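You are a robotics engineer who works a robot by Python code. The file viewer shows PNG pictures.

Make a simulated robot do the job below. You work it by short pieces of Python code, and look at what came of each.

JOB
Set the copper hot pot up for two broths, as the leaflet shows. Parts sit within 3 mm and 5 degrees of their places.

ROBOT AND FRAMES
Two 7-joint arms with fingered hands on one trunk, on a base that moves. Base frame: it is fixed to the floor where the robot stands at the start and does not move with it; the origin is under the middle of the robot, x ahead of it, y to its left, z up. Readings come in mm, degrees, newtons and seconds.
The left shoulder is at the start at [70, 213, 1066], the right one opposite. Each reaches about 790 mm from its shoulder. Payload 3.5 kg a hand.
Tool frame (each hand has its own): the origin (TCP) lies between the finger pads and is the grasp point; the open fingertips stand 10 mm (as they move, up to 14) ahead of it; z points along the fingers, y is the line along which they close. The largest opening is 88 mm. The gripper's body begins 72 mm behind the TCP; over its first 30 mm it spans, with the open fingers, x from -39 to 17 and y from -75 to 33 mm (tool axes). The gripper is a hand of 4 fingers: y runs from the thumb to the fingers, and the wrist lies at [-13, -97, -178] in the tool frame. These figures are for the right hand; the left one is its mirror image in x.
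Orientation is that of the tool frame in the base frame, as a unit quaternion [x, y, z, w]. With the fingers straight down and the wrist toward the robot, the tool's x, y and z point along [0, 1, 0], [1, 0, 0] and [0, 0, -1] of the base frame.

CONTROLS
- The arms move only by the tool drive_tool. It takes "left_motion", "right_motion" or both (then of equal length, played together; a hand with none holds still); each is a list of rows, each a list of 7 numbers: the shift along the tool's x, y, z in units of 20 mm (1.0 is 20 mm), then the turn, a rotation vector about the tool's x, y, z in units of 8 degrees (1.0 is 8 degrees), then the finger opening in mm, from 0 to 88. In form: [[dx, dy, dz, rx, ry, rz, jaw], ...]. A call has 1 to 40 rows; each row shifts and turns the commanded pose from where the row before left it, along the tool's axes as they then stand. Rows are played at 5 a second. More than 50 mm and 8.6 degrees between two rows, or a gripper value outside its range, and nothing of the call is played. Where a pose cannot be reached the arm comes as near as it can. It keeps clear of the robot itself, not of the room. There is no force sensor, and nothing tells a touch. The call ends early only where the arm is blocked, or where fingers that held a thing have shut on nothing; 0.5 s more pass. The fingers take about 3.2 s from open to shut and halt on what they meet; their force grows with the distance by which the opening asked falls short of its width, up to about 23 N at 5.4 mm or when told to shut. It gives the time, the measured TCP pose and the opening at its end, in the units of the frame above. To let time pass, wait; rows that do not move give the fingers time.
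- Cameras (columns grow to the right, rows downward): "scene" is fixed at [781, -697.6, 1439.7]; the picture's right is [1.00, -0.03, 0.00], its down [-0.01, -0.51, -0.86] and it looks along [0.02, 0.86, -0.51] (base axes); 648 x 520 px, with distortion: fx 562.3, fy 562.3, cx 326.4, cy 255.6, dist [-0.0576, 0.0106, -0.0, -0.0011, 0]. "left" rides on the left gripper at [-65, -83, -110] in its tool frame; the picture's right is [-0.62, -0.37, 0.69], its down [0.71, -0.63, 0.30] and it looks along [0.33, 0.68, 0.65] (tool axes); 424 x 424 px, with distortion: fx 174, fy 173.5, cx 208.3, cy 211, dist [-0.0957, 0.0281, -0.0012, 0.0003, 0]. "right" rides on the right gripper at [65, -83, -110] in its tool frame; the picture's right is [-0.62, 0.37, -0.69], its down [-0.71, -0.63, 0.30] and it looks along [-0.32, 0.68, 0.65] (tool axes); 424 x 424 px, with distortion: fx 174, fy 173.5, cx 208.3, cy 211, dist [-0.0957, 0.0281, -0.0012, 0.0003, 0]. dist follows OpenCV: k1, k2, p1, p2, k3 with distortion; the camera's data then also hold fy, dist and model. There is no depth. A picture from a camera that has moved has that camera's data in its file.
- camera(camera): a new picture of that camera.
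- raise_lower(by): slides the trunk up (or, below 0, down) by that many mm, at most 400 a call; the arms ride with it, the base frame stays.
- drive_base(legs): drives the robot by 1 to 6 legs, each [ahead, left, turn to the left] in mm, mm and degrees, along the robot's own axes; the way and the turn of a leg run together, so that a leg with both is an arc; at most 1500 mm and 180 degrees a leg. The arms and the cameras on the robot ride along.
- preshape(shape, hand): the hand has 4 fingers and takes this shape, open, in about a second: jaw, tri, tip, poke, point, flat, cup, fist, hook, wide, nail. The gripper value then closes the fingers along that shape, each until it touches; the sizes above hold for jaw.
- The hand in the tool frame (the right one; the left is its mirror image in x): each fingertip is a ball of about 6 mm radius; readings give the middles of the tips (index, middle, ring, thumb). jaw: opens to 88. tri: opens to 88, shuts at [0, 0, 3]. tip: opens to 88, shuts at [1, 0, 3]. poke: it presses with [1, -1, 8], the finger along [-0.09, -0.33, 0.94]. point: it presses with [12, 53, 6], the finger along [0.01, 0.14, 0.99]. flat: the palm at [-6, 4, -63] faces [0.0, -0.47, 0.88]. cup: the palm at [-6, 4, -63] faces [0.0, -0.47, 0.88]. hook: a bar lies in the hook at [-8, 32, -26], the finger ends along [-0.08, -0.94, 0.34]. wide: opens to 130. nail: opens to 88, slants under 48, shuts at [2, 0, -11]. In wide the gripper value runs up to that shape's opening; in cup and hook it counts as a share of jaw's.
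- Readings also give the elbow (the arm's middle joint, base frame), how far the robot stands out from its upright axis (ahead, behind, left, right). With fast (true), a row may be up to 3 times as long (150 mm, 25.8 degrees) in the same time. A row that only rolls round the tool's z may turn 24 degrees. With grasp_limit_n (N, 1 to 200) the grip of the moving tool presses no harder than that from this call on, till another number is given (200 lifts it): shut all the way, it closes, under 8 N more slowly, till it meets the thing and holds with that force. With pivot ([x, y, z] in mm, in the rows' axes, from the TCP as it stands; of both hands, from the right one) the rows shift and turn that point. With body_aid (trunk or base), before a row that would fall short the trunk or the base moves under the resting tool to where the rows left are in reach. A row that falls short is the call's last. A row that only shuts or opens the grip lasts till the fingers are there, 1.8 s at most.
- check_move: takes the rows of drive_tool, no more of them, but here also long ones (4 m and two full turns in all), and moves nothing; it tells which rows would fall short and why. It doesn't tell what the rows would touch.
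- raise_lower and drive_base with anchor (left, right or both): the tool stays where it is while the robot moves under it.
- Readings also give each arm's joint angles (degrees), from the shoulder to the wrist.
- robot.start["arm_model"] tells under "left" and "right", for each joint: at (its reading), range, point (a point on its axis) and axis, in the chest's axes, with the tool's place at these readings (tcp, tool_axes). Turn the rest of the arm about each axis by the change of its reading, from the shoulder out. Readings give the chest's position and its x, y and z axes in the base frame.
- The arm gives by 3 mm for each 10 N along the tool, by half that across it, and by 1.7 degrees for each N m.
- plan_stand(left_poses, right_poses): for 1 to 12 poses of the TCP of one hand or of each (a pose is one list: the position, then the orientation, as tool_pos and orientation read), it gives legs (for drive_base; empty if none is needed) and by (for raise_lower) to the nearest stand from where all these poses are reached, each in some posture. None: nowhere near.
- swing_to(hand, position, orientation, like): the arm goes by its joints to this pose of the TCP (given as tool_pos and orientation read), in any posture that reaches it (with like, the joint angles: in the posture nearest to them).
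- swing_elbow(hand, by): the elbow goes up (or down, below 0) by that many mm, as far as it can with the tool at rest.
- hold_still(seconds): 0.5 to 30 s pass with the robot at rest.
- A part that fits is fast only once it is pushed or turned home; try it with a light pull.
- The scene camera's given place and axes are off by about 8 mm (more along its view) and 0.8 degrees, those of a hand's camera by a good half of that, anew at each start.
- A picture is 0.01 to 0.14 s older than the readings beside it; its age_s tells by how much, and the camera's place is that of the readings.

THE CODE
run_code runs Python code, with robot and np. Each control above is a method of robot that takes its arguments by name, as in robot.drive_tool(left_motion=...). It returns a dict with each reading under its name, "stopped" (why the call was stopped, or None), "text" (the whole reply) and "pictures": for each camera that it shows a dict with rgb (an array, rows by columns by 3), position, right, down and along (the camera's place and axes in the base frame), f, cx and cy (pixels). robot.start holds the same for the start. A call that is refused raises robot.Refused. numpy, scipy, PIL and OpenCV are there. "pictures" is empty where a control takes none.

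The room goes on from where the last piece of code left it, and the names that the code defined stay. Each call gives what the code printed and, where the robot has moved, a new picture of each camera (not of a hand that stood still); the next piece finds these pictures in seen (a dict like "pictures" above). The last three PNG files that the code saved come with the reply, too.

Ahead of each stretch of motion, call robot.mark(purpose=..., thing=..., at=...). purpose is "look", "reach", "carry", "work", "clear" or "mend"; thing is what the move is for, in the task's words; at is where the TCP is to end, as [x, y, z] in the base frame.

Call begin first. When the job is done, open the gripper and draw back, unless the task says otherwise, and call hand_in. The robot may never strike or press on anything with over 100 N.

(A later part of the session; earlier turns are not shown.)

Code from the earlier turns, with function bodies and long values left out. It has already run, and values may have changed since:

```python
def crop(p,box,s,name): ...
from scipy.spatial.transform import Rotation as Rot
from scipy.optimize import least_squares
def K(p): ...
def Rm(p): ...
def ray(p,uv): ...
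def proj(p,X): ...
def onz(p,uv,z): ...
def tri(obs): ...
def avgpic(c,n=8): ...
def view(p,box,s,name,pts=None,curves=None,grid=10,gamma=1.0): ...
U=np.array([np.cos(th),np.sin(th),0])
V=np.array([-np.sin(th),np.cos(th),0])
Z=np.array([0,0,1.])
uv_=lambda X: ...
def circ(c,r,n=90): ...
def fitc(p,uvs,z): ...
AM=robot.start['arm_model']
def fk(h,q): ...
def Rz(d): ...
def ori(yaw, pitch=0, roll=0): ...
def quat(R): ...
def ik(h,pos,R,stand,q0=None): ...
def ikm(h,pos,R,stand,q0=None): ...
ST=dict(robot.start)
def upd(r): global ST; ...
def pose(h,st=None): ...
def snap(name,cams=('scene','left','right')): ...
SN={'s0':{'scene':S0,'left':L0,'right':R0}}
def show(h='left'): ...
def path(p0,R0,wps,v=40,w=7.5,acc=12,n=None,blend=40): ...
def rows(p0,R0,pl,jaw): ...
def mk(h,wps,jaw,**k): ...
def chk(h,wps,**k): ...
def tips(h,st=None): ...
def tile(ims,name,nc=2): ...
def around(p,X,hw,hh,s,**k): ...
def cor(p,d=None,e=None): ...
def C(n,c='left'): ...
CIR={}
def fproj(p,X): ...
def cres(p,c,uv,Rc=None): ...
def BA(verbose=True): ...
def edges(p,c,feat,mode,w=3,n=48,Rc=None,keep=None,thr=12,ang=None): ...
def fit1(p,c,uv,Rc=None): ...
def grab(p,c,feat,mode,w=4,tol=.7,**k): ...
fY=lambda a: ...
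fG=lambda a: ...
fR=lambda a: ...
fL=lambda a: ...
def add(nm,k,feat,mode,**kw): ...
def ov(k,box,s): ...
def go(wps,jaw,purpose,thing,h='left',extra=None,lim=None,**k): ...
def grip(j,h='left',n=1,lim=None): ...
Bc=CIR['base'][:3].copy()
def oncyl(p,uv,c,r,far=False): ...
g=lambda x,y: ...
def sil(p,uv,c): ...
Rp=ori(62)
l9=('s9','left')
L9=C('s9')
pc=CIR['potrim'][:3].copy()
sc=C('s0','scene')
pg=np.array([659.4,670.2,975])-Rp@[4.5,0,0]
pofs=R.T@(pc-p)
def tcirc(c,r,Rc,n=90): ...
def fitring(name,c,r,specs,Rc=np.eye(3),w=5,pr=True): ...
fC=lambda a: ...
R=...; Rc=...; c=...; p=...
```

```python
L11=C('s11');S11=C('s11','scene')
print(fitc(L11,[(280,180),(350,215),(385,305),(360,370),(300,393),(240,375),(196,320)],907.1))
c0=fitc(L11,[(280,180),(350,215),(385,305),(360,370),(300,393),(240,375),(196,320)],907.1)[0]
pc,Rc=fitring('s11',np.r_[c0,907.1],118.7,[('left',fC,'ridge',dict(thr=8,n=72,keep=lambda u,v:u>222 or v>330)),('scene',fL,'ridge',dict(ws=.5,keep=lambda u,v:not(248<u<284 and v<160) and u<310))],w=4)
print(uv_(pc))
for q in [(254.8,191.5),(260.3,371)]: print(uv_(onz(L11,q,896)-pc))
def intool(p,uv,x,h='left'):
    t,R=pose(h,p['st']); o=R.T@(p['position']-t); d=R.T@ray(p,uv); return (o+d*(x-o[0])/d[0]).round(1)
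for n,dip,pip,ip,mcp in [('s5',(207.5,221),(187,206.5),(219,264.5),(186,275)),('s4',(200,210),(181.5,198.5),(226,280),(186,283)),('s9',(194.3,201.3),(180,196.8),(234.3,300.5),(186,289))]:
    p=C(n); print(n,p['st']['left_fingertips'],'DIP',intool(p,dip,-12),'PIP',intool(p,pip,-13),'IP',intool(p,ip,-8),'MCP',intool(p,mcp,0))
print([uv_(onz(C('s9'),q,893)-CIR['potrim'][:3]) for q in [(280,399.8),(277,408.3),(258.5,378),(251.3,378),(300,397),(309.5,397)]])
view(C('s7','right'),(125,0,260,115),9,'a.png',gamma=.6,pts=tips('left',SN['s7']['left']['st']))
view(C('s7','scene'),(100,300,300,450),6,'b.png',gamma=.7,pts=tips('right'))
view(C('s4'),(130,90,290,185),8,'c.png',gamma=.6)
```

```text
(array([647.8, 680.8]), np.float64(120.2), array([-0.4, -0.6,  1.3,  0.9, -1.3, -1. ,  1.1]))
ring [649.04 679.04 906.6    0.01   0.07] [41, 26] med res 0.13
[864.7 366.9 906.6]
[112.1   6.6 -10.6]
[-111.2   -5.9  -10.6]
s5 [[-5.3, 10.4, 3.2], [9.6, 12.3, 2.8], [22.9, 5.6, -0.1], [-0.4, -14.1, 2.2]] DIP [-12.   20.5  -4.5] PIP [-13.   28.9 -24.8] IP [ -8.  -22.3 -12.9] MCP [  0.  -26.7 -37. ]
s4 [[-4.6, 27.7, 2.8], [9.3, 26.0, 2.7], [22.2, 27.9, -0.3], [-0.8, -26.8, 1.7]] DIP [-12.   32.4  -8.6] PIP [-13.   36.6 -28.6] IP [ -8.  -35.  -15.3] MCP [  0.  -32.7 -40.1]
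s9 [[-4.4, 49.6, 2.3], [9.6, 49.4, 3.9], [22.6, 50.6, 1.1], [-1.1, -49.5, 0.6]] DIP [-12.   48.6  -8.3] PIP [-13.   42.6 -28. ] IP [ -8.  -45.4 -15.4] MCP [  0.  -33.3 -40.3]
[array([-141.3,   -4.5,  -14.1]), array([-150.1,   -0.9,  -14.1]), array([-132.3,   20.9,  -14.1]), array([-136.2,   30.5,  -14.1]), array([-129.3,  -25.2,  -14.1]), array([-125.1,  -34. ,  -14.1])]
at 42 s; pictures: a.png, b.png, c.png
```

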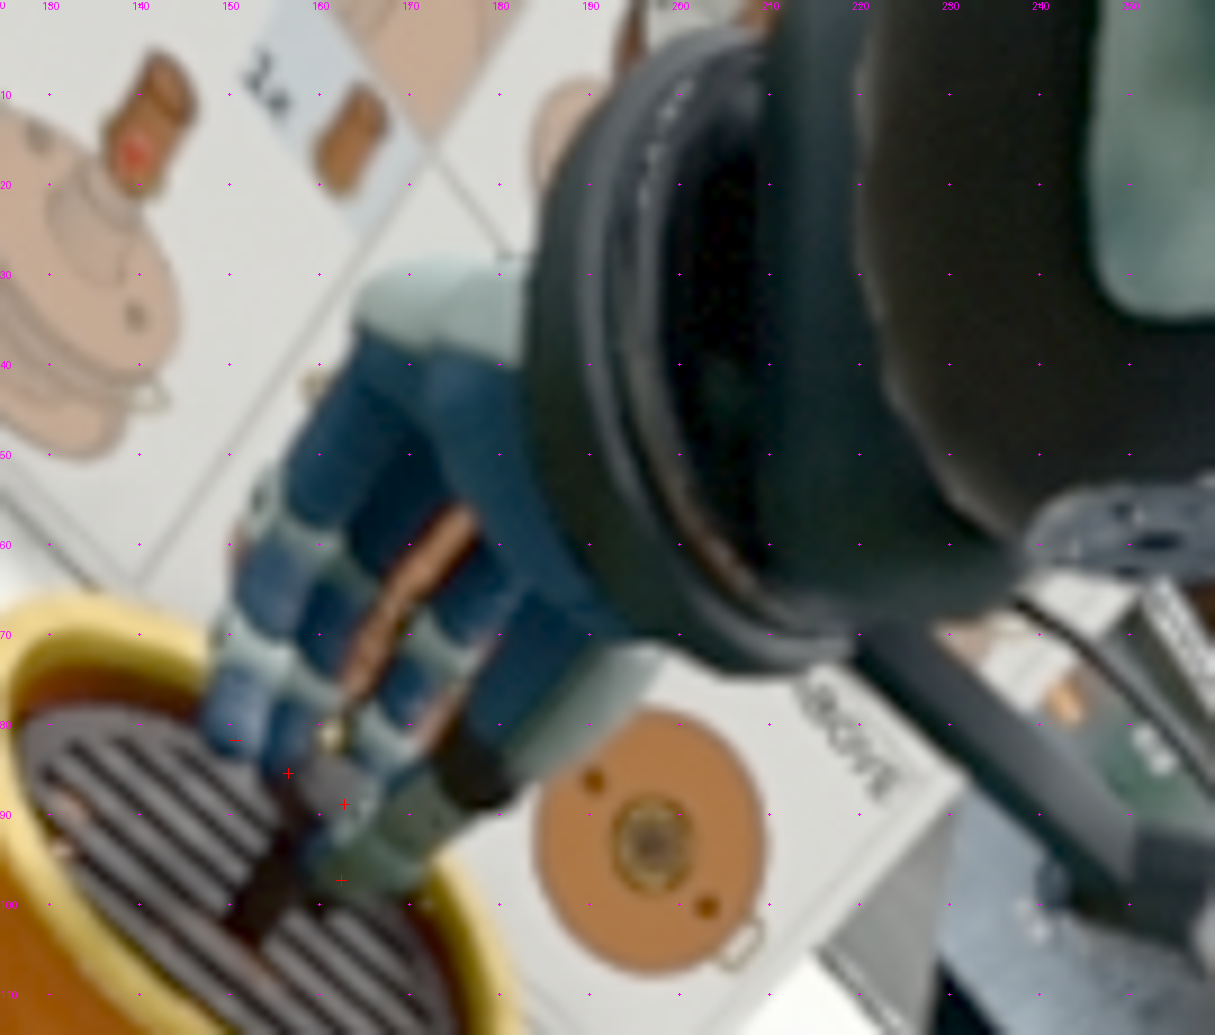

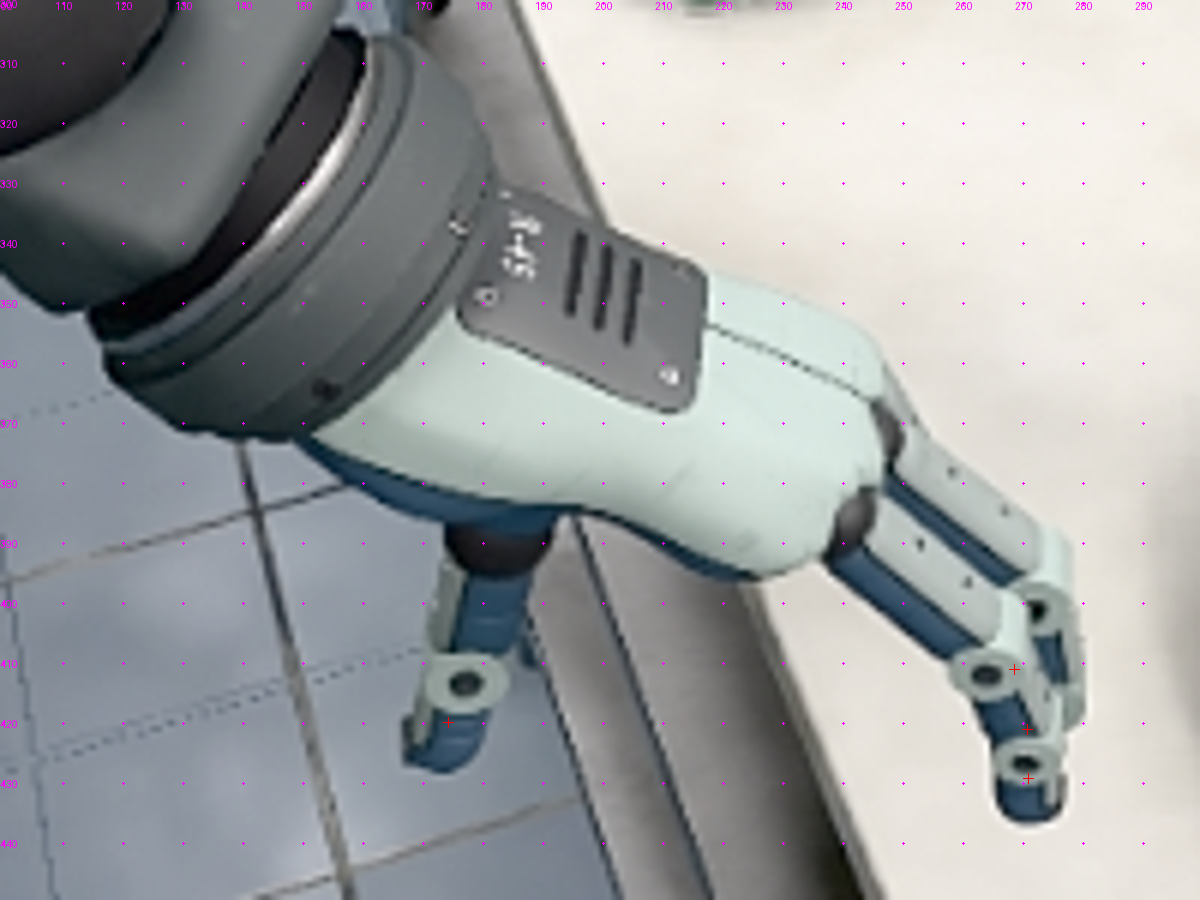

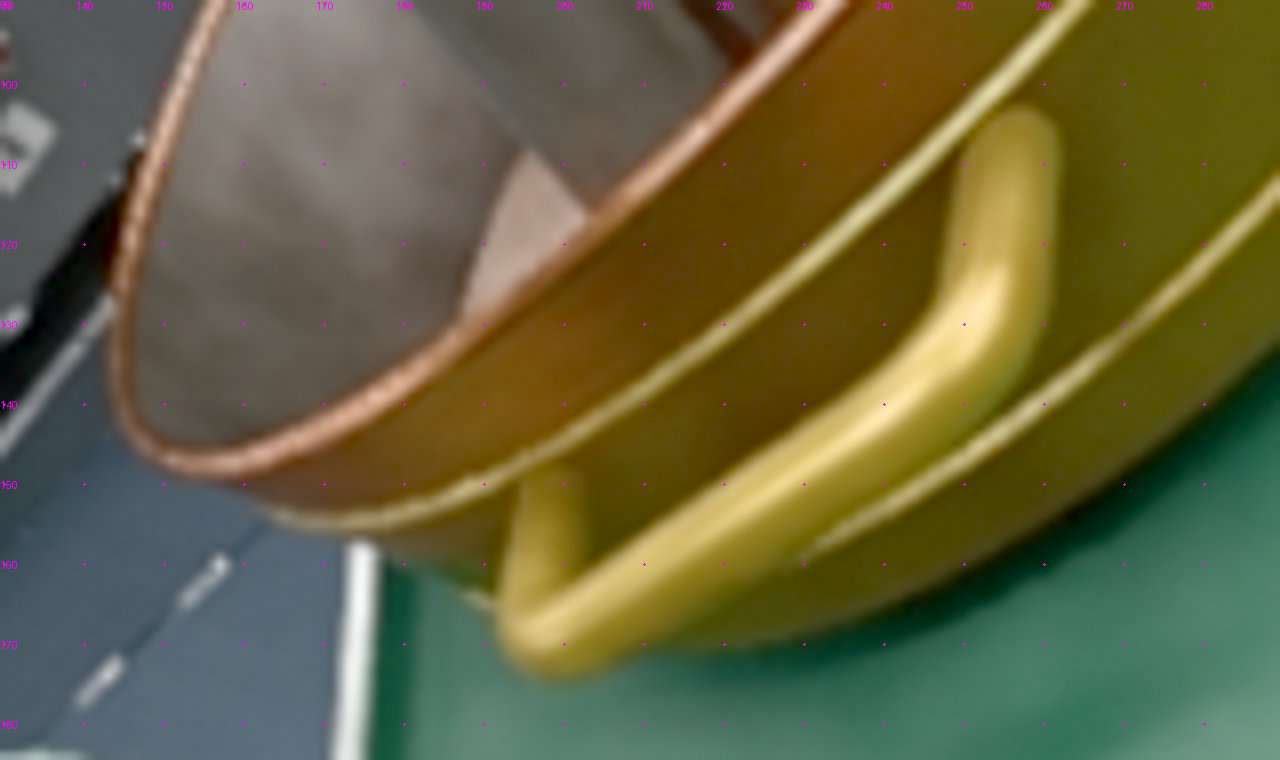

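```python
def e2(a): return np.array([np.cos(np.radians(a)),np.sin(np.radians(a)),0])
def W(u,v,z=0): return u*U+v*V+z*Z
def rimg(c,a,h,roll,pitch=0,depth=20,r=115.5):
    aa=a if h=='left' else a+180; sg=1 if h=='left' else -1
    R=ori(aa+180,pitch,sg*roll)
    return np.array(c)+r*e2(aa)-[0,0,depth]+sg*4*e2(aa+90),R
def stand(u,v,psi,z=1226): return (*W(u,v)[:2],psi+23.3,z)
def wrist(h,p,R): return p+R@[13 if h=='left' else -13,-97,-178]
def ikb(h,pos,R,st):
    x,y,hd,zc=st; sg=1 if h=='left' else -1
    p=Rz(-hd)@(np.array(pos)-[x,y,zc])-[2.8,0,0]; Rl=Rz(-hd)@R
    lo,hi=np.array(AM[h]['range']).T; q0=np.array([100,25,-40*sg,70,-30*sg,10,0.])
    def f(q):
        a,b,_=fk(h,q); mg=np.minimum(q-lo,hi-q); return np.r_[(a-p)*.1,Rot.from_matrix(b@Rl.T).as_rotvec()*20,0.3*np.exp(-mg/15),(q-q0)*0.0005]
    s=least_squares(f,q0,bounds=(lo,hi),max_nfev=80); P=fk(h,s.x)[2]
    return s.x.round(),round(np.linalg.norm(s.fun[:6])*10,1),uv_(Rz(hd)@P[3]+[x,y,zc]).round(),round(np.minimum(s.x-lo,hi-s.x).min())
pyaw=23.3+3.2; rot=110.3-pyaw; pcp=np.r_[Bc[:2],971]
for a,rl,rr,s1,s2 in [(58,22,30,(240,430,-22),(240,-450,20)),(55,25,30,(245,450,-25),(245,-430,15))]:
    print(a,rl,rr,s1,s2)
    for nm,c,aa,s in (('pick',pc,a,s1),('lift',pc+[0,0,125],a,s1),('place',pcp,a+rot,s2)):
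        for h,ro in (('left',rl),('right',rr)):
            p,R=rimg(c,aa+23.3,h,ro,-5); print(nm,h,uv_(wrist(h,p,R)).round(),*ikb(h,p,R,stand(*s)))
```

```text
58 22 30 (240, 430, -22) (240, -450, 20)
pick left [ 920.  565. 1064.] [  91.   28.   14.   41.  -37.  -50. -107.] 0.0 [ 677.  625. 1205.] 39
pick right [ 690.  242. 1055.] [  88.    6.   64.   75.   26.   14. -114.] 0.0 [ 494.   89. 1205.] 29
lift left [ 920.  565. 1189.] [113.  28.   4.  54. -42. -53. -98.] 0.0 [ 667.  632. 1301.] 42
lift right [ 690.  242. 1180.] [ 107.    8.   65.   84.   34.    6. -101.] 0.0 [ 483.   86. 1301.] 31
place left [ 588. -348. 1129.] [107.   1.  64. 106.  51.  27. -54.] 0.0 [ 507. -149. 1299.] 24
place right [ 885. -611. 1120.] [ 109.   30.    7.   64.  -40.  -52. -128.] 0.0 [ 662. -680. 1283.] 44
55 25 30 (245, 450, -25) (245, -430, 15)
pick left [ 923.  568. 1061.] [  93.   29.   10.   45.  -41.  -45. -108.] 0.0 [ 691.  632. 1213.] 43
pick right [ 684.  252. 1055.] [  87.    6.   66.   75.   28.   16. -115.] 0.0 [ 482.  101. 1199.] 29
lift left [ 923.  568. 1186.] [ 115.   29.    1.   59.  -43.  -49. -102.] 0.0 [ 679.  640. 1310.] 41
lift right [ 684.  252. 1180.] [ 106.    7.   67.   84.   36.    7. -101.] 0.0 [ 473.   99. 1297.] 30
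place left [ 587. -344. 1126.] [109.   2.  61. 111.  52.  31. -50.] 0.0 [ 534. -151. 1311.] 25
place right [ 875. -616. 1120.] [ 108.   27.    8.   64.  -39.  -51. -128.] 0.0 [ 650. -679. 1283.] 44
at 42 s; pictures: none, as the robot has not moved
```

```python
p,R=pose('left')
go([(p+[0,0,40],R),(W(880,420,1060),ori(30))],34,'mend','pot',v=30,acc=10,blend=20)
def legs_to(u,v,psi):
    x,y,hd=ST['robot x, y, heading']; d=Rz(-hd)@(W(u,v)-[x,y,0]); return [[float(d[0]),float(d[1]),0],[0,0,float(psi+23.3-hd)]]
lg=legs_to(242,450,-25); print(lg)
robot.mark(purpose='reach',thing='pot',at=ST['left_tool_pos'])
r=upd(robot.drive_base(legs=lg,anchor='left')); print(r['text']); snap('s12');
```

```text
left [ 641.1  731.6 1059.6] yaw,pitch,roll [30.   -0.04 -0.16] w 33.6 q [-35.5, 78.9, -23.0, 25.2, -10.3, 79.8, 116.9] t 48.7
["left joints allow a turn about the tool's z of: [0.0, 0.0]"]
[[-445.98300914495945, 394.5724101529703, 0], [0, 0, 24.7]]
time_s: 50.1
left_tool_pos: [640.2, 732.1, 1059.8]
left_orientation: [0.5, 0.866, -0.001, 0.001]
left_gripper_width: 33.6
left_shape: jaw
left_fingertips: [[-4.3, 23.2, 2.9], [8.7, 22.5, 3.4], [23.1, 24.4, 0.9], [0.5, -24.1, 3.3]]
left_joint angles: [-12.3, 79.3, -45.7, 31.8, -27.6, 82.3, 101.7]
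left_elbow: [522.1, 412.3, 1198.4]
right_tool_pos: [673.6, -268.5, 1001.4]
right_orientation: [0.677, 0.736, -0.001, 0.0]
right_gripper_width: 87.8
right_shape: jaw
right_fingertips: [[5.0, 48.3, 2.2], [-9.0, 50.2, 2.5], [-22.7, 50.3, -0.4], [0.1, -49.7, 0.2]]
right_joint angles: [132.1, 11.8, 36.1, 118.2, 20.0, 14.3, -24.5]
right_elbow: [421.5, -389.7, 1405.2]
trunk travel left (down, up): [-790.0, 50.0]
robot x, y, heading: [263.2, -24.7, -26.1]
stands out: [542.0, 265.0, 907.0, 320.0]
chest position: [264.9, -26.2, 1227.0]
chest axes: [[0.8975, -0.4411, -0.0018], [0.4411, 0.8975, -0.002], [0.0025, 0.001, 1.0]]
cut short: leg 1
at 50 s; pictures: scene, right, left
```

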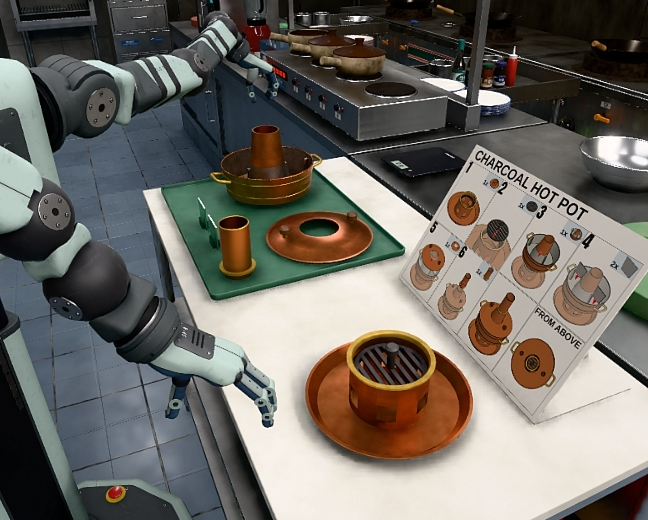

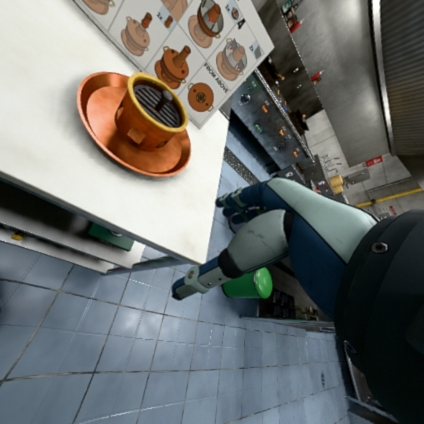

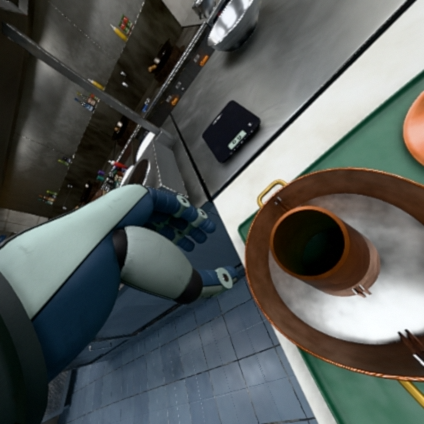

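```python
sP=stand(242,450,-25)
def cur(): return (*ST['robot x, y, heading'],ST['chest position'][2])
def xfer(p,R,s_from,s_to):
    M=Rz(s_to[2]-s_from[2]); return M@(np.array(p)-[s_from[0],s_from[1],0])+[s_to[0],s_to[1],0],M@R
A0=55+23.3
gl=rimg(pc,A0,'left',25,-4); gr=rimg(pc,A0,'right',30,-4)
tl=xfer(gl[0]-gl[1][:,2]*60+[0,0,110],gl[1],sP,cur()); tr=xfer(gr[0]-gr[1][:,2]*60+[0,0,70],gr[1],sP,cur())
print(tl[0].round(),uv_(tl[0]),tr[0].round(),uv_(tr[0]))
ql=ikb('left',*tl,cur()); print(ql)
def fkw(h,q,st=None):
    x,y,hd,zc=st or cur(); a,b,P=fk(h,q); f=lambda X:Rz(hd)@(X+[2.8,0,0])+[x,y,zc]; return f(a),Rz(hd)@b,[f(X) for X in P]
for t in np.linspace(0,1,6):
    a,b,P=fkw('left',np.array(ST['left_joint angles'])*(1-t)+t*ql[0]); print(uv_(a).round(),b[:,2].round(2),uv_(P[3]).round())
print(chk('left',[([850,400,1090],ori(-40,0,10)),tl]))
print(chk('right',[tr]))
```

```text
[ 926.  -12. 1051.] [ 845.9 -377.5 1050.8] [ 791. -190. 1008.] [ 651.1 -487.4 1008.4]
(array([ 125.,   30.,   -4.,   68.,  -43.,  -49., -102.]), np.float64(0.0), array([ 696., -114., 1351.]), 41)
[ 876.  421. 1062.] [ 0.01  0.   -1.  ] [ 644.  170. 1198.]
[875. 441. 919.] [ 0.04  0.28 -0.96] [ 654.  141. 1137.]
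[878. 317. 763.] [-0.16  0.28 -0.95] [ 686.   72. 1110.]
[898.  63. 711.] [-0.26  0.2  -0.95] [ 721.  -15. 1140.]
[ 902. -205.  826.] [-0.03  0.13 -0.99] [ 732.  -86. 1229.]
[ 845. -376. 1050.] [ 0.37 -0.2  -0.91] [ 698. -116. 1350.]
left hand would fall short: row 2 (row 2: joint 2, 3 at its end (1 is at the shoulder); short by 142.0 mm and 29.0 degrees; another posture of the arm reaches the last pose; with body_aid the robot looks for a place from which the rows are in reach)
every row is in reach
at 50 s; pictures: scene
```

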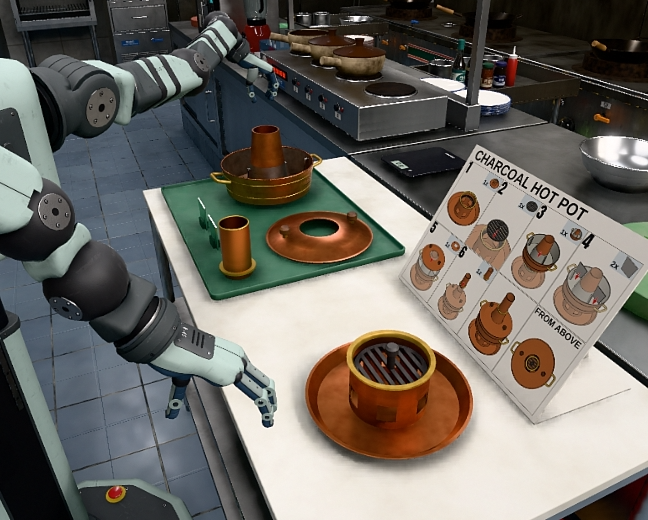

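```python
robot.mark(purpose='mend',thing='pot',at=ST['left_tool_pos'])
r=upd(robot.swing_elbow(hand='left',by=70)); show(); print(ST['left_elbow'])
print(chk('left',[([720,600,1080],ori(20,0,0)),([850,380,1080],ori(-35,0,8)),tl]))
```

```text
left [ 640.4  732.2 1059.3] yaw,pitch,roll [30.   -0.04 -0.16] w 33.6 q [-46.3, 84.8, -5.6, 19.8, -39.9, 73.9, 88.9] t 51.4
[519.5, 414.6, 1230.8]
left hand would fall short: row 3 (row 3: joint 2, 3 at its end (1 is at the shoulder); short by 144.0 mm and 33.0 degrees; another posture of the arm reaches the last pose; with body_aid the robot looks for a place from which the rows are in reach)
at 51 s; pictures: scene
```

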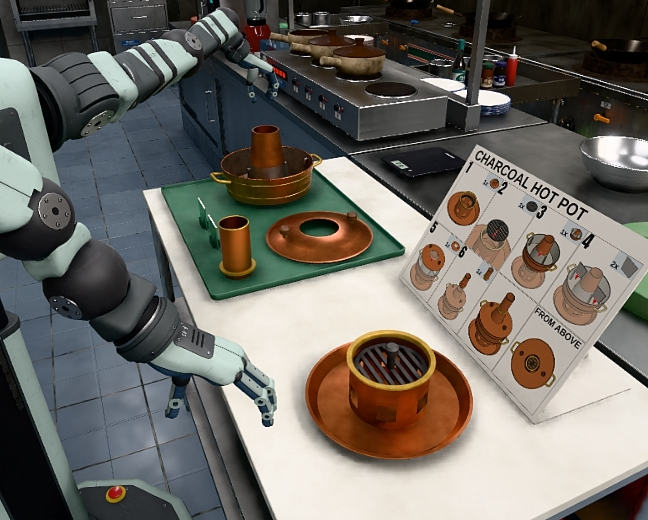

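```python
q0=np.array(ST['left_joint angles'])
for p,y in [([700,660,1100],35),([740,600,1120],25),([790,520,1130],10),([700,660,1150],55),([790,560,1170],40)]:
    for seed in ([150,55,-95,65,-35,-5,0],[110,55,-75,50,-45,20,0]):
        q,e,el=ik('left',p,ori(y),cur(),seed)
        tr_=[fkw('left',q0*(1-t)+t*q) for t in np.linspace(0,1,11)]
        print(p,y,q.round(),round(e,1),'z',[int(a[0][2]) for a in tr_],'mid',tr_[5][0].round())
for w in ([([700,600,1100],ori(60))],[([700,600,1150],ori(60)),([850,380,1200],ori(20))],[([700,600,1100],ori(30,-15,-25)),([850,380,1100],ori(-35,-15,-25))],[([700,600,1100],ori(30,0,25)),([850,380,1100],ori(-35,0,25))]):
    print(chk('left',w+[tl]))
```

```text
[700, 660, 1100] 35 [ 168.   58. -115.   58.  -54.  -16.    7.] 0.0 z [1061, 1026, 982, 942, 918, 916, 938, 980, 1031, 1076, 1099] mid [716. 699. 916.]
[700, 660, 1100] 35 [ 154.   63. -123.   51.  -69.   -2.   22.] 0.0 z [1061, 1030, 993, 959, 937, 933, 949, 981, 1024, 1068, 1099] mid [696. 698. 934.]
[740, 600, 1120] 25 [ 163.   48. -104.   70.  -54.  -18.   -3.] 0.0 z [1061, 1021, 967, 915, 881, 873, 896, 946, 1010, 1074, 1119] mid [708. 673. 874.]
[740, 600, 1120] 25 [ 142.   55. -115.   61.  -75.    2.   15.] 0.0 z [1061, 1026, 981, 938, 907, 897, 910, 947, 1001, 1063, 1119] mid [677. 673. 897.]
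[790, 520, 1130] 10 [156.  41. -95.  77. -58. -17. -10.] 0.0 z [1061, 1016, 953, 891, 847, 832, 852, 904, 978, 1059, 1129] mid [695. 638. 833.]
[790, 520, 1130] 10 [ 136.   45. -107.   69.  -81.    2.    4.] 0.0 z [1061, 1019, 964, 910, 870, 854, 866, 907, 972, 1050, 1129] mid [665. 638. 854.]
[700, 660, 1150] 55 [ 165.   46. -105.   68.  -35.  -24.   16.] 0.0 z [1061, 1020, 967, 917, 886, 885, 917, 976, 1048, 1113, 1149] mid [723. 698. 886.]
[700, 660, 1150] 55 [ 152.   51. -115.   62.  -55.  -14.   32.] 0.0 z [1061, 1024, 976, 931, 902, 897, 921, 969, 1034, 1100, 1149] mid [694. 696. 898.]
[790, 560, 1170] 40 [155.  35. -92.  77. -40. -21.  14.] 0.0 z [1061, 1013, 946, 881, 835, 823, 850, 913, 1000, 1093, 1169] mid [709. 649. 824.]
[790, 560, 1170] 40 [ 140.   38. -105.   72.  -61.  -10.   29.] 0.0 z [1061, 1015, 954, 894, 851, 836, 856, 909, 989, 1082, 1169] mid [678. 648. 837.]
left hand would fall short: row 2 (row 2: joint 1, 2 at its end (1 is at the shoulder); short by 601.0 mm and 159.0 degrees; another posture of the arm reaches the last pose; with body_aid the robot looks for a place from which the rows are in reach)
left hand would fall short: row 2, 3 (row 2: joint 2, 5 at its end (1 is at the shoulder); short by 159.0 mm and 23.0 degrees; another posture of the arm reaches the last pose; with body_aid the robot looks for a place from which the rows are in reach)
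left hand would fall short: row 1, 2, 3 (row 1: the arm would meet the robot's body; short by 90.0 mm and 17.0 degrees; another posture of the arm reaches the last pose; with body_aid the robot looks for a place from which the rows are in reach)
left hand would fall short: row 2, 3 (row 2: joint 1, 2 at its end (1 is at the shoulder); short by 176.0 mm and 43.0 degrees; another posture of the arm reaches the last pose; with body_aid the robot looks for a place from which the rows are in reach)
at 51 s; pictures: scene
```

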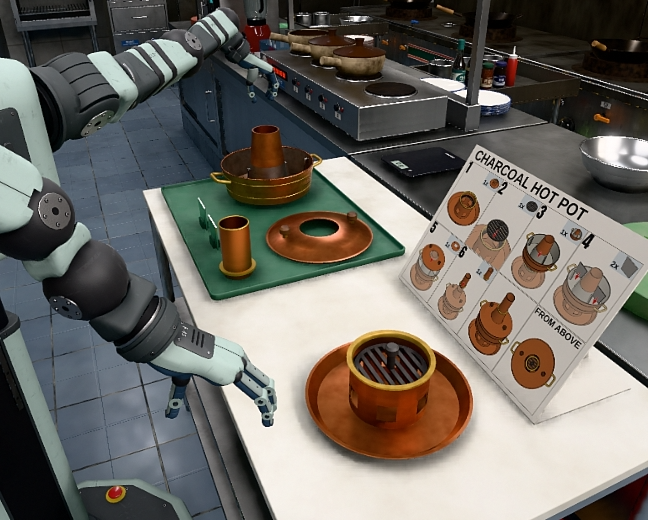

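```python
lg=legs_to(242,450,-25); print(lg)
robot.mark(purpose='reach',thing='pot',at=xfer(*pose('left'),cur(),sP)[0].round().tolist())
r=upd(robot.drive_base(legs=lg)); print(r['text']); snap('s13');
print(uv_(np.r_[ST['robot x, y, heading'][:2],0]),uv_(pose('left')[0]),uv_(pose('right')[0]))
tl=(gl[0]-gl[1][:,2]*60+[0,0,90]+60*V,gl[1]); ql=ikb('left',*tl,cur()); print(ql)
for t in np.linspace(0,1,9):
    a,b,P=fkw('left',np.array(ST['left_joint angles'])*(1-t)+t*ql[0]); print(uv_(a).round(),b[:,2].round(2),uv_(P[3]).round())
```

```text
[[-431.4560770749812, 383.0711485174604, 0], [0, 0, 24.400000000000002]]
time_s: 56.1
left_tool_pos: [75.5, 1361.2, 1060.7]
left_orientation: [0.305, 0.952, -0.001, 0.001]
left_gripper_width: 33.6
left_shape: jaw
left_fingertips: [[-4.3, 23.2, 2.9], [8.7, 22.5, 3.4], [23.1, 24.4, 0.9], [0.5, -24.1, 3.3]]
left_joint angles: [-46.1, 84.8, -5.8, 19.9, -39.9, 73.9, 88.9]
left_elbow: [94.0, 1022.7, 1231.1]
right_tool_pos: [521.6, 466.7, 1001.1]
right_orientation: [0.505, 0.863, 0.0, 0.001]
right_gripper_width: 87.8
right_shape: jaw
right_fingertips: [[5.0, 48.3, 2.2], [-9.0, 50.2, 2.5], [-22.7, 50.3, -0.4], [0.1, -49.7, 0.2]]
right_joint angles: [132.1, 11.8, 36.1, 118.2, 20.0, 14.3, -24.5]
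right_elbow: [343.5, 250.6, 1406.9]
trunk travel left (down, up): [-791.0, 49.0]
robot x, y, heading: [47.0, 512.6, -1.5]
stands out: [543.0, 265.0, 906.0, 320.0]
chest position: [48.0, 516.8, 1228.1]
chest axes: [[0.9996, -0.0286, -0.0019], [0.0286, 0.9996, -0.0018], [0.002, 0.0018, 1.0]]
[245.9 452.2   0. ] [ 607.8 1220.3 1060.7] [ 663.7  222.3 1001.1]
(array([ 125.,   36.,   -8.,   69.,  -44.,  -50., -109.]), np.float64(0.0), array([ 660.,  688., 1343.]), 40)
[ 604. 1219. 1063.] [ 0.01  0.   -1.  ] [ 488.  898. 1233.]
[ 556. 1253.  988.] [-0.07  0.19 -0.98] [ 476.  899. 1191.]
[ 533. 1232.  876.] [-0.2   0.2  -0.96] [ 487.  886. 1145.]
[ 557. 1151.  762.] [-0.31  0.1  -0.95] [ 520.  859. 1111.]
[ 628. 1024.  688.] [-0.36  0.01 -0.93] [ 570.  821. 1100.]
[726. 876. 683.] [-0.33 -0.   -0.94] [ 622.  779. 1122.]
[820. 734. 750.] [-0.18  0.05 -0.98] [ 663.  738. 1174.]
[886. 618. 874.] [ 0.11  0.07 -0.99] [ 680.  707. 1252.]
[ 906.  538. 1028.] [ 0.43 -0.02 -0.9 ] [ 663.  688. 1341.]
at 56 s; pictures: scene, right, left
```

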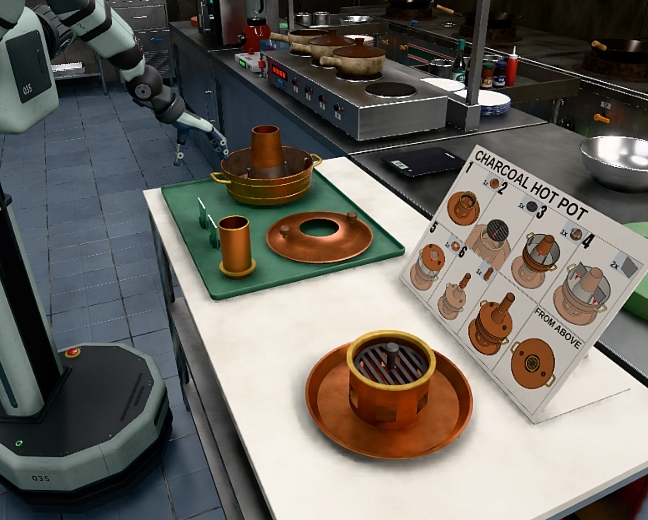

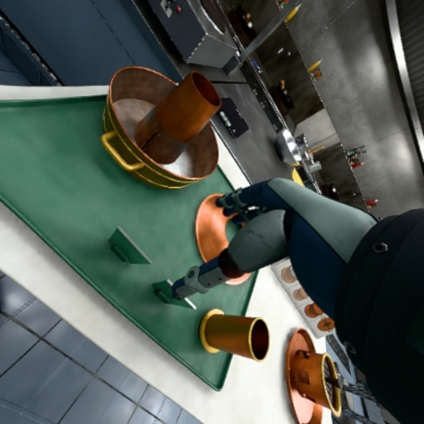

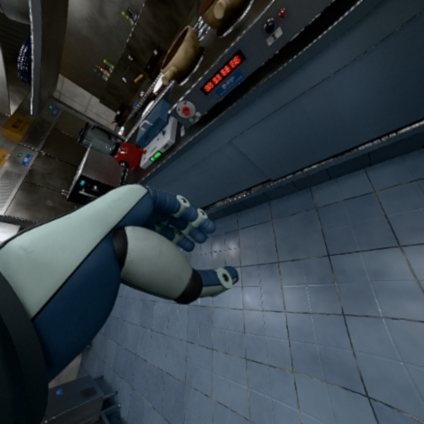

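```python
tl=(W(890,600,1045),gl[1]); ql=ikb('left',*tl,cur()); print(ql)
robot.mark(purpose='reach',thing='pot',at=tl[0].round().tolist())
try:
    r=upd(robot.swing_to(hand='left',position=tl[0].tolist(),orientation=quat(tl[1]),like=ql[0].tolist())); print(r['text']); snap('s14')
except robot.Refused as e: print('refused',e)
```

```text
(array([ 132.,   41.,  -15.,   72.,  -45.,  -55., -113.]), np.float64(0.0), array([ 642.,  724., 1355.]), 38)
time_s: 63.8
left_tool_pos: [580.4, 902.1, 1045.1]
left_orientation: [0.97, -0.107, 0.219, -0.012]
left_gripper_width: 33.6
left_shape: jaw
left_fingertips: [[-4.3, 23.2, 2.9], [8.7, 22.5, 3.4], [23.1, 24.4, 0.9], [0.5, -24.1, 3.3]]
left_joint angles: [133.7, 39.6, -18.5, 73.5, -48.9, -53.1, -110.9]
left_elbow: [307.4, 919.3, 1357.4]
right_tool_pos: [520.1, 466.4, 1001.2]
right_orientation: [0.505, 0.863, 0.0, 0.001]
right_gripper_width: 87.8
right_shape: jaw
right_fingertips: [[5.0, 48.3, 2.2], [-9.0, 50.2, 2.5], [-22.7, 50.3, -0.4], [0.1, -49.7, 0.2]]
right_joint angles: [132.4, 11.6, 36.3, 118.6, 20.3, 14.5, -24.1]
right_elbow: [341.6, 252.1, 1406.3]
trunk travel left (down, up): [-791.0, 49.0]
robot x, y, heading: [47.0, 512.6, -1.6]
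stands out: [547.0, 265.0, 576.0, 320.0]
chest position: [49.9, 515.5, 1227.0]
chest axes: [[0.9996, -0.0289, -0.0032], [0.0289, 0.9996, -0.0014], [0.0033, 0.0013, 1.0]]
at 64 s; pictures: scene, left
```

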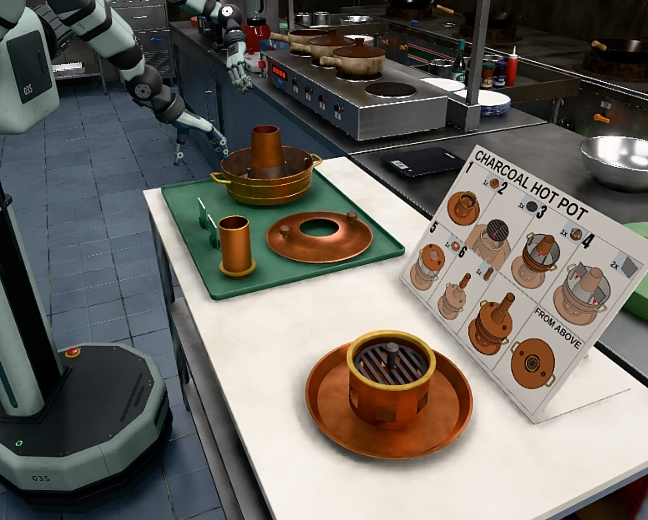

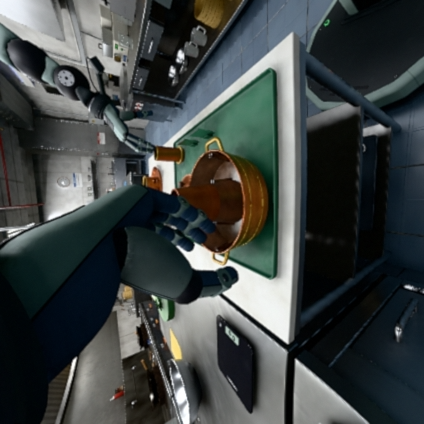

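```python
def mk2(wl,wr,jl,jr,**k):
    n=max(len(mk('left',wl,0,**k)),len(mk('right',wr,0,**k))); return mk('left',wl,jl,n=n,**k),mk('right',wr,jr,n=n,**k)
def chk2(ml,mr):
    return [l for l in robot.check_move(left_motion=ml,right_motion=mr)['text'].split('\n') if 'fingertips' not in l]
def run2(ml,mr,purpose,thing,at,lim=None):
    t=chk2(ml,mr)
    if 'every row' not in t[0]: raise RuntimeError(t)
    robot.mark(purpose=purpose,thing=thing,at=[float(round(a,1)) for a in at])
    r=upd(robot.drive_tool(left_motion=ml,right_motion=mr,**({'grasp_limit_n':lim} if lim else {}))); show('left'); show('right')
    x=[l for l in r['text'].split('\n') if l.split(':')[0] not in robot.start and 'allow a turn' not in l]
    if x: print(x)
    return r
hl=(gl[0]-gl[1][:,2]*48,gl[1]); hr=(gr[0]-gr[1][:,2]*48,gr[1])
sQ=stand(245,-430,15)
cm,_=xfer(np.r_[Bc[:2],1045],np.eye(3),sQ,cur()); am=A0+rot-(sQ[2]-cur()[2]); print(uv_(cm),am)
seq=[(pc,A0),(pc+[0,0,138],A0),(cm,am),(cm-[0,0,80],am)]
ml=rows(*pose('left'),[hl]+[rimg(c,a,'left',25,-4) for c,a in seq],34); mr=rows(*pose('right'),[hr]+[rimg(c,a,'right',30,-4) for c,a in seq],34)
t=chk2(ml,mr); print(t)
if 'every row' in t[0]:
    ml,mr=mk2([(hl[0]-hl[1][:,2]*35,hl[1]),hl],[(hr[0]-hr[1][:,2]*35,hr[1]),hr],34,34,v=30,acc=10,blend=25)
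    run2(ml,mr,'reach','pot',hl[0]); snap('s15')
    tile([view(C('s15',h),(100,100,330,360),3,None,curves=[circ(pc,118.7)],pts=list(tips(h))+[g_[0]],gamma=.7,grid=20) for h,g_ in (('left',gl),('right',gr))],'a.png')
```

```text
[ 660.1  113.8 1045. ] 122.19999999999999
['every row is in reach']
left [646.9 794.6 930.1] yaw,pitch,roll [-101.59   -4.     25.04] w 33.6 q [108.1, 28.8, -1.7, 63.3, -43.8, -38.1, -107.9] t 66.9
right [600.4 575.5 927.8] yaw,pitch,roll [ 78.19  -3.77 -29.75] w 33.9 q [115.9, -11.9, 28.1, 89.2, 1.2, 11.7, -75.3] t 66.9
at 67 s; pictures: scene, right, left, a.png
```

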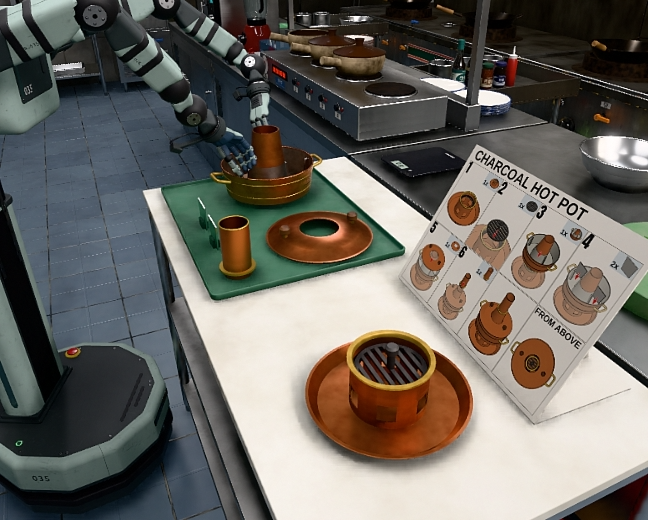

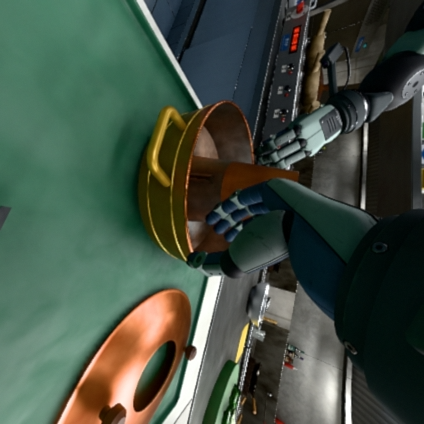

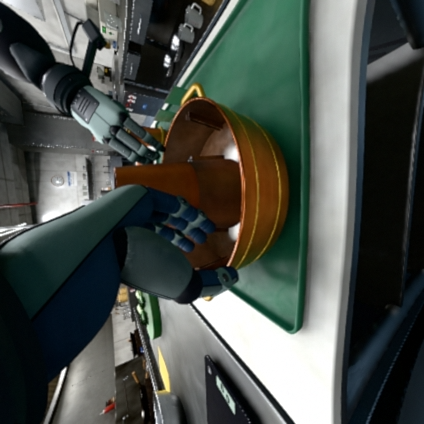

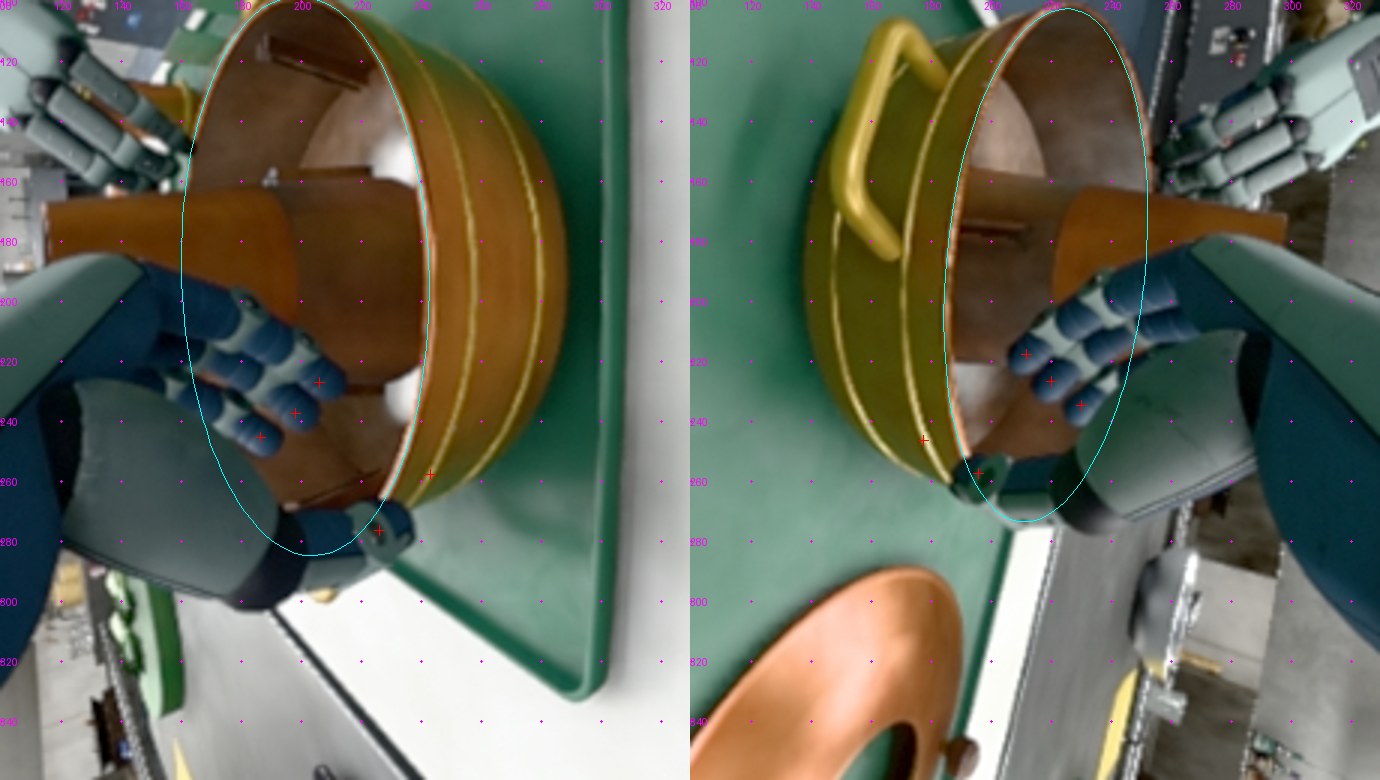

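```python
ml,mr=mk2([gl],[gr],26,26,v=18,acc=7)
run2(ml,mr,'reach','pot',gl[0])
def grip2(j,n=1,lim=None):
    m=[[0,0,0,0,0,0,j]]*n
    upd(robot.drive_tool(left_motion=m,right_motion=m,**({'grasp_limit_n':lim} if lim else {})))
    for h in ('left','right'): show(h); print(ST[h+'_fingertips'])
snap('s16')
grip2(0,n=3,lim=200); snap('s17'); print(gl[0],gr[0])
tile([view(C('s17',h),(100,70,330,330),3,None,curves=[circ(pc,118.7)],pts=list(tips(h)),gamma=.7,grid=20) for h in ('left','right')],'a.png')
```

```text
left [671.1 793.5 886.4] yaw,pitch,roll [-101.76   -3.78   24.83] w 26.7 q [93.3, 29.2, 9.0, 45.3, -43.0, -44.1, -105.9] t 68.6
right [621.4 565.2 886.9] yaw,pitch,roll [ 78.17  -4.21 -30.05] w 27.2 q [107.3, -12.9, 24.0, 79.8, -1.3, 10.4, -78.3] t 68.6
left [671.  793.1 886.1] yaw,pitch,roll [-101.87   -3.8    24.82] w 1.7 q [93.3, 29.2, 9.0, 45.4, -43.1, -44.1, -106.1] t 70.7
[[-5.5, 8.1, 3.0], [8.9, 8.6, 2.4], [22.5, 7.4, 0.6], [-1.1, -2.8, 2.0]]
right [622.6 567.6 885.9] yaw,pitch,roll [ 78.28  -4.23 -30.16] w 0.4 q [107.4, -12.9, 24.0, 79.8, -1.4, 10.4, -78.3] t 70.7
[[5.6, 6.2, 2.6], [-8.1, 5.0, 3.4], [-23.1, 5.6, -0.1], [0.7, -4.9, 1.8]]
[668.54946689 792.95105561 886.6007509 ] [621.70560166 566.75058636 886.6007509 ]
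at 71 s; pictures: scene, right, left, a.png
```

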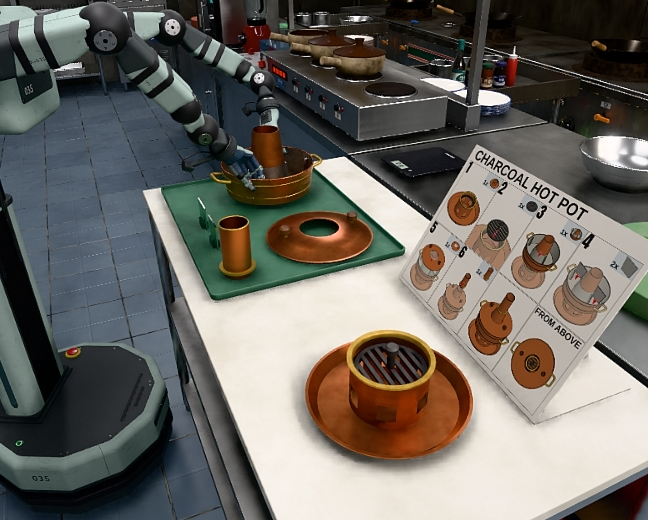

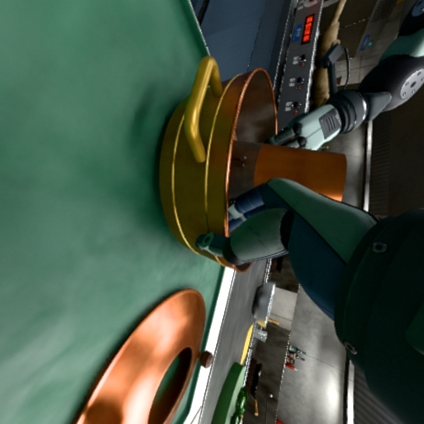

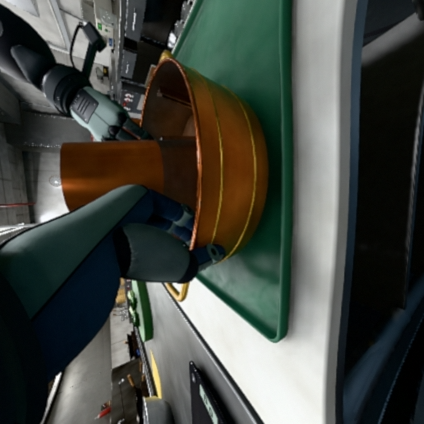

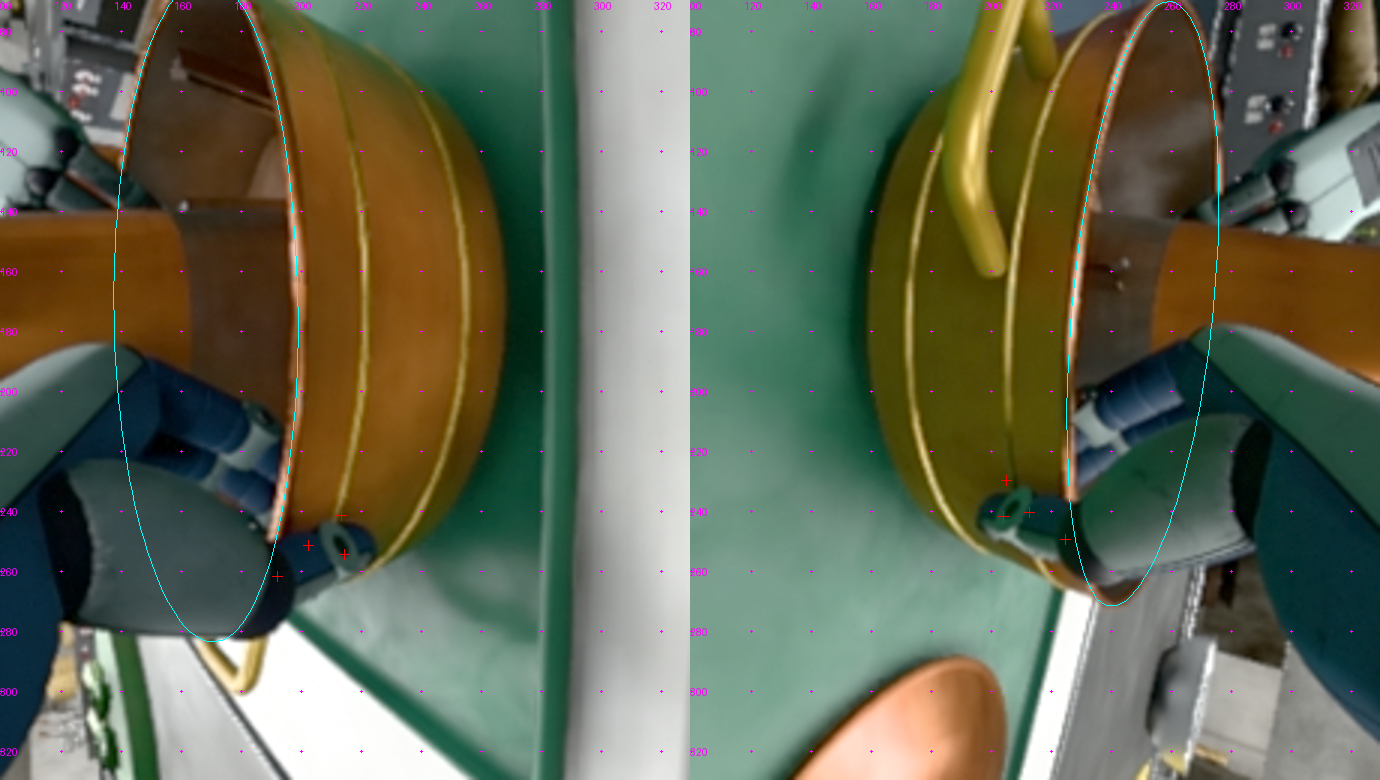

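```python
def rigid2(c0,wps,jaw=0,**k):
    pl=path(np.array(c0,float),np.eye(3),wps,**k); out=[]
    for h in ('left','right'):
        p,R=pose(h); out.append(rows(p,R,[(c+M@(p-c0),M@R) for c,M in pl],jaw))
    return out
RSP=[('left',fC,'ridge',dict(thr=8,n=90,keep=lambda u,v:(u>185 and v<240) or v<105)),('right',fC,'ridge',dict(thr=8,n=90,keep=lambda u,v:(u<240 and v<228) or v<130))]
c17,Rc=fitring('s17',pc,118.7,RSP,w=4)
ml,mr=rigid2(pc,[(pc+[0,0,14],np.eye(3))],v=6,acc=3)
run2(ml,mr,'carry','pot',pose('left')[0]+[0,0,14]); snap('s18'); print(ST['left_fingertips'],ST['right_fingertips'])
dz=(pose('left')[0]+pose('right')[0]-pose('left',SN['s17']['left']['st'])[0]-pose('right',SN['s17']['left']['st'])[0])/2; print(dz)
c18,Rc=fitring('s18',c17+dz,118.7,RSP,w=5)
tile([view(C('s18',h),(100,70,330,330),3,None,curves=[tcirc(c18,118.7,Rc)],pts=list(tips(h)),gamma=.7,grid=20) for h in ('left','right')]+[around(C('s18','scene'),c18,70,70,5,curves=[tcirc(c18,118.7,Rc)],gamma=.7)],'a.png')
```

```text
ring [647.8  679.09 907.07  -0.18   0.12] [31, 37] med res 0.16
left [669.4 793.8 896.8] yaw,pitch,roll [-101.88   -3.75   24.35] w 1.5 q [96.9, 29.0, 6.3, 49.1, -43.4, -43.1, -105.6] t 72.1
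right [621.8 566.1 898.7] yaw,pitch,roll [ 78.46  -4.56 -29.71] w 0.2 q [109.3, -11.6, 26.0, 81.8, -0.2, 9.8, -79.0] t 72.1
[[-5.5, 8.1, 3.0], [8.9, 8.6, 2.4], [22.5, 7.4, 0.6], [-1.1, -2.8, 2.0]] [[5.6, 6.2, 2.6], [-8.1, 5.0, 3.4], [-23.1, 5.6, -0.1], [2.1, -5.4, 2.6]]
[-1.2  -0.4  11.75]
ring [648.55 679.2  918.24   0.18   2.37] [30, 39] med res 0.2
at 72 s; pictures: scene, right, left, a.png
```

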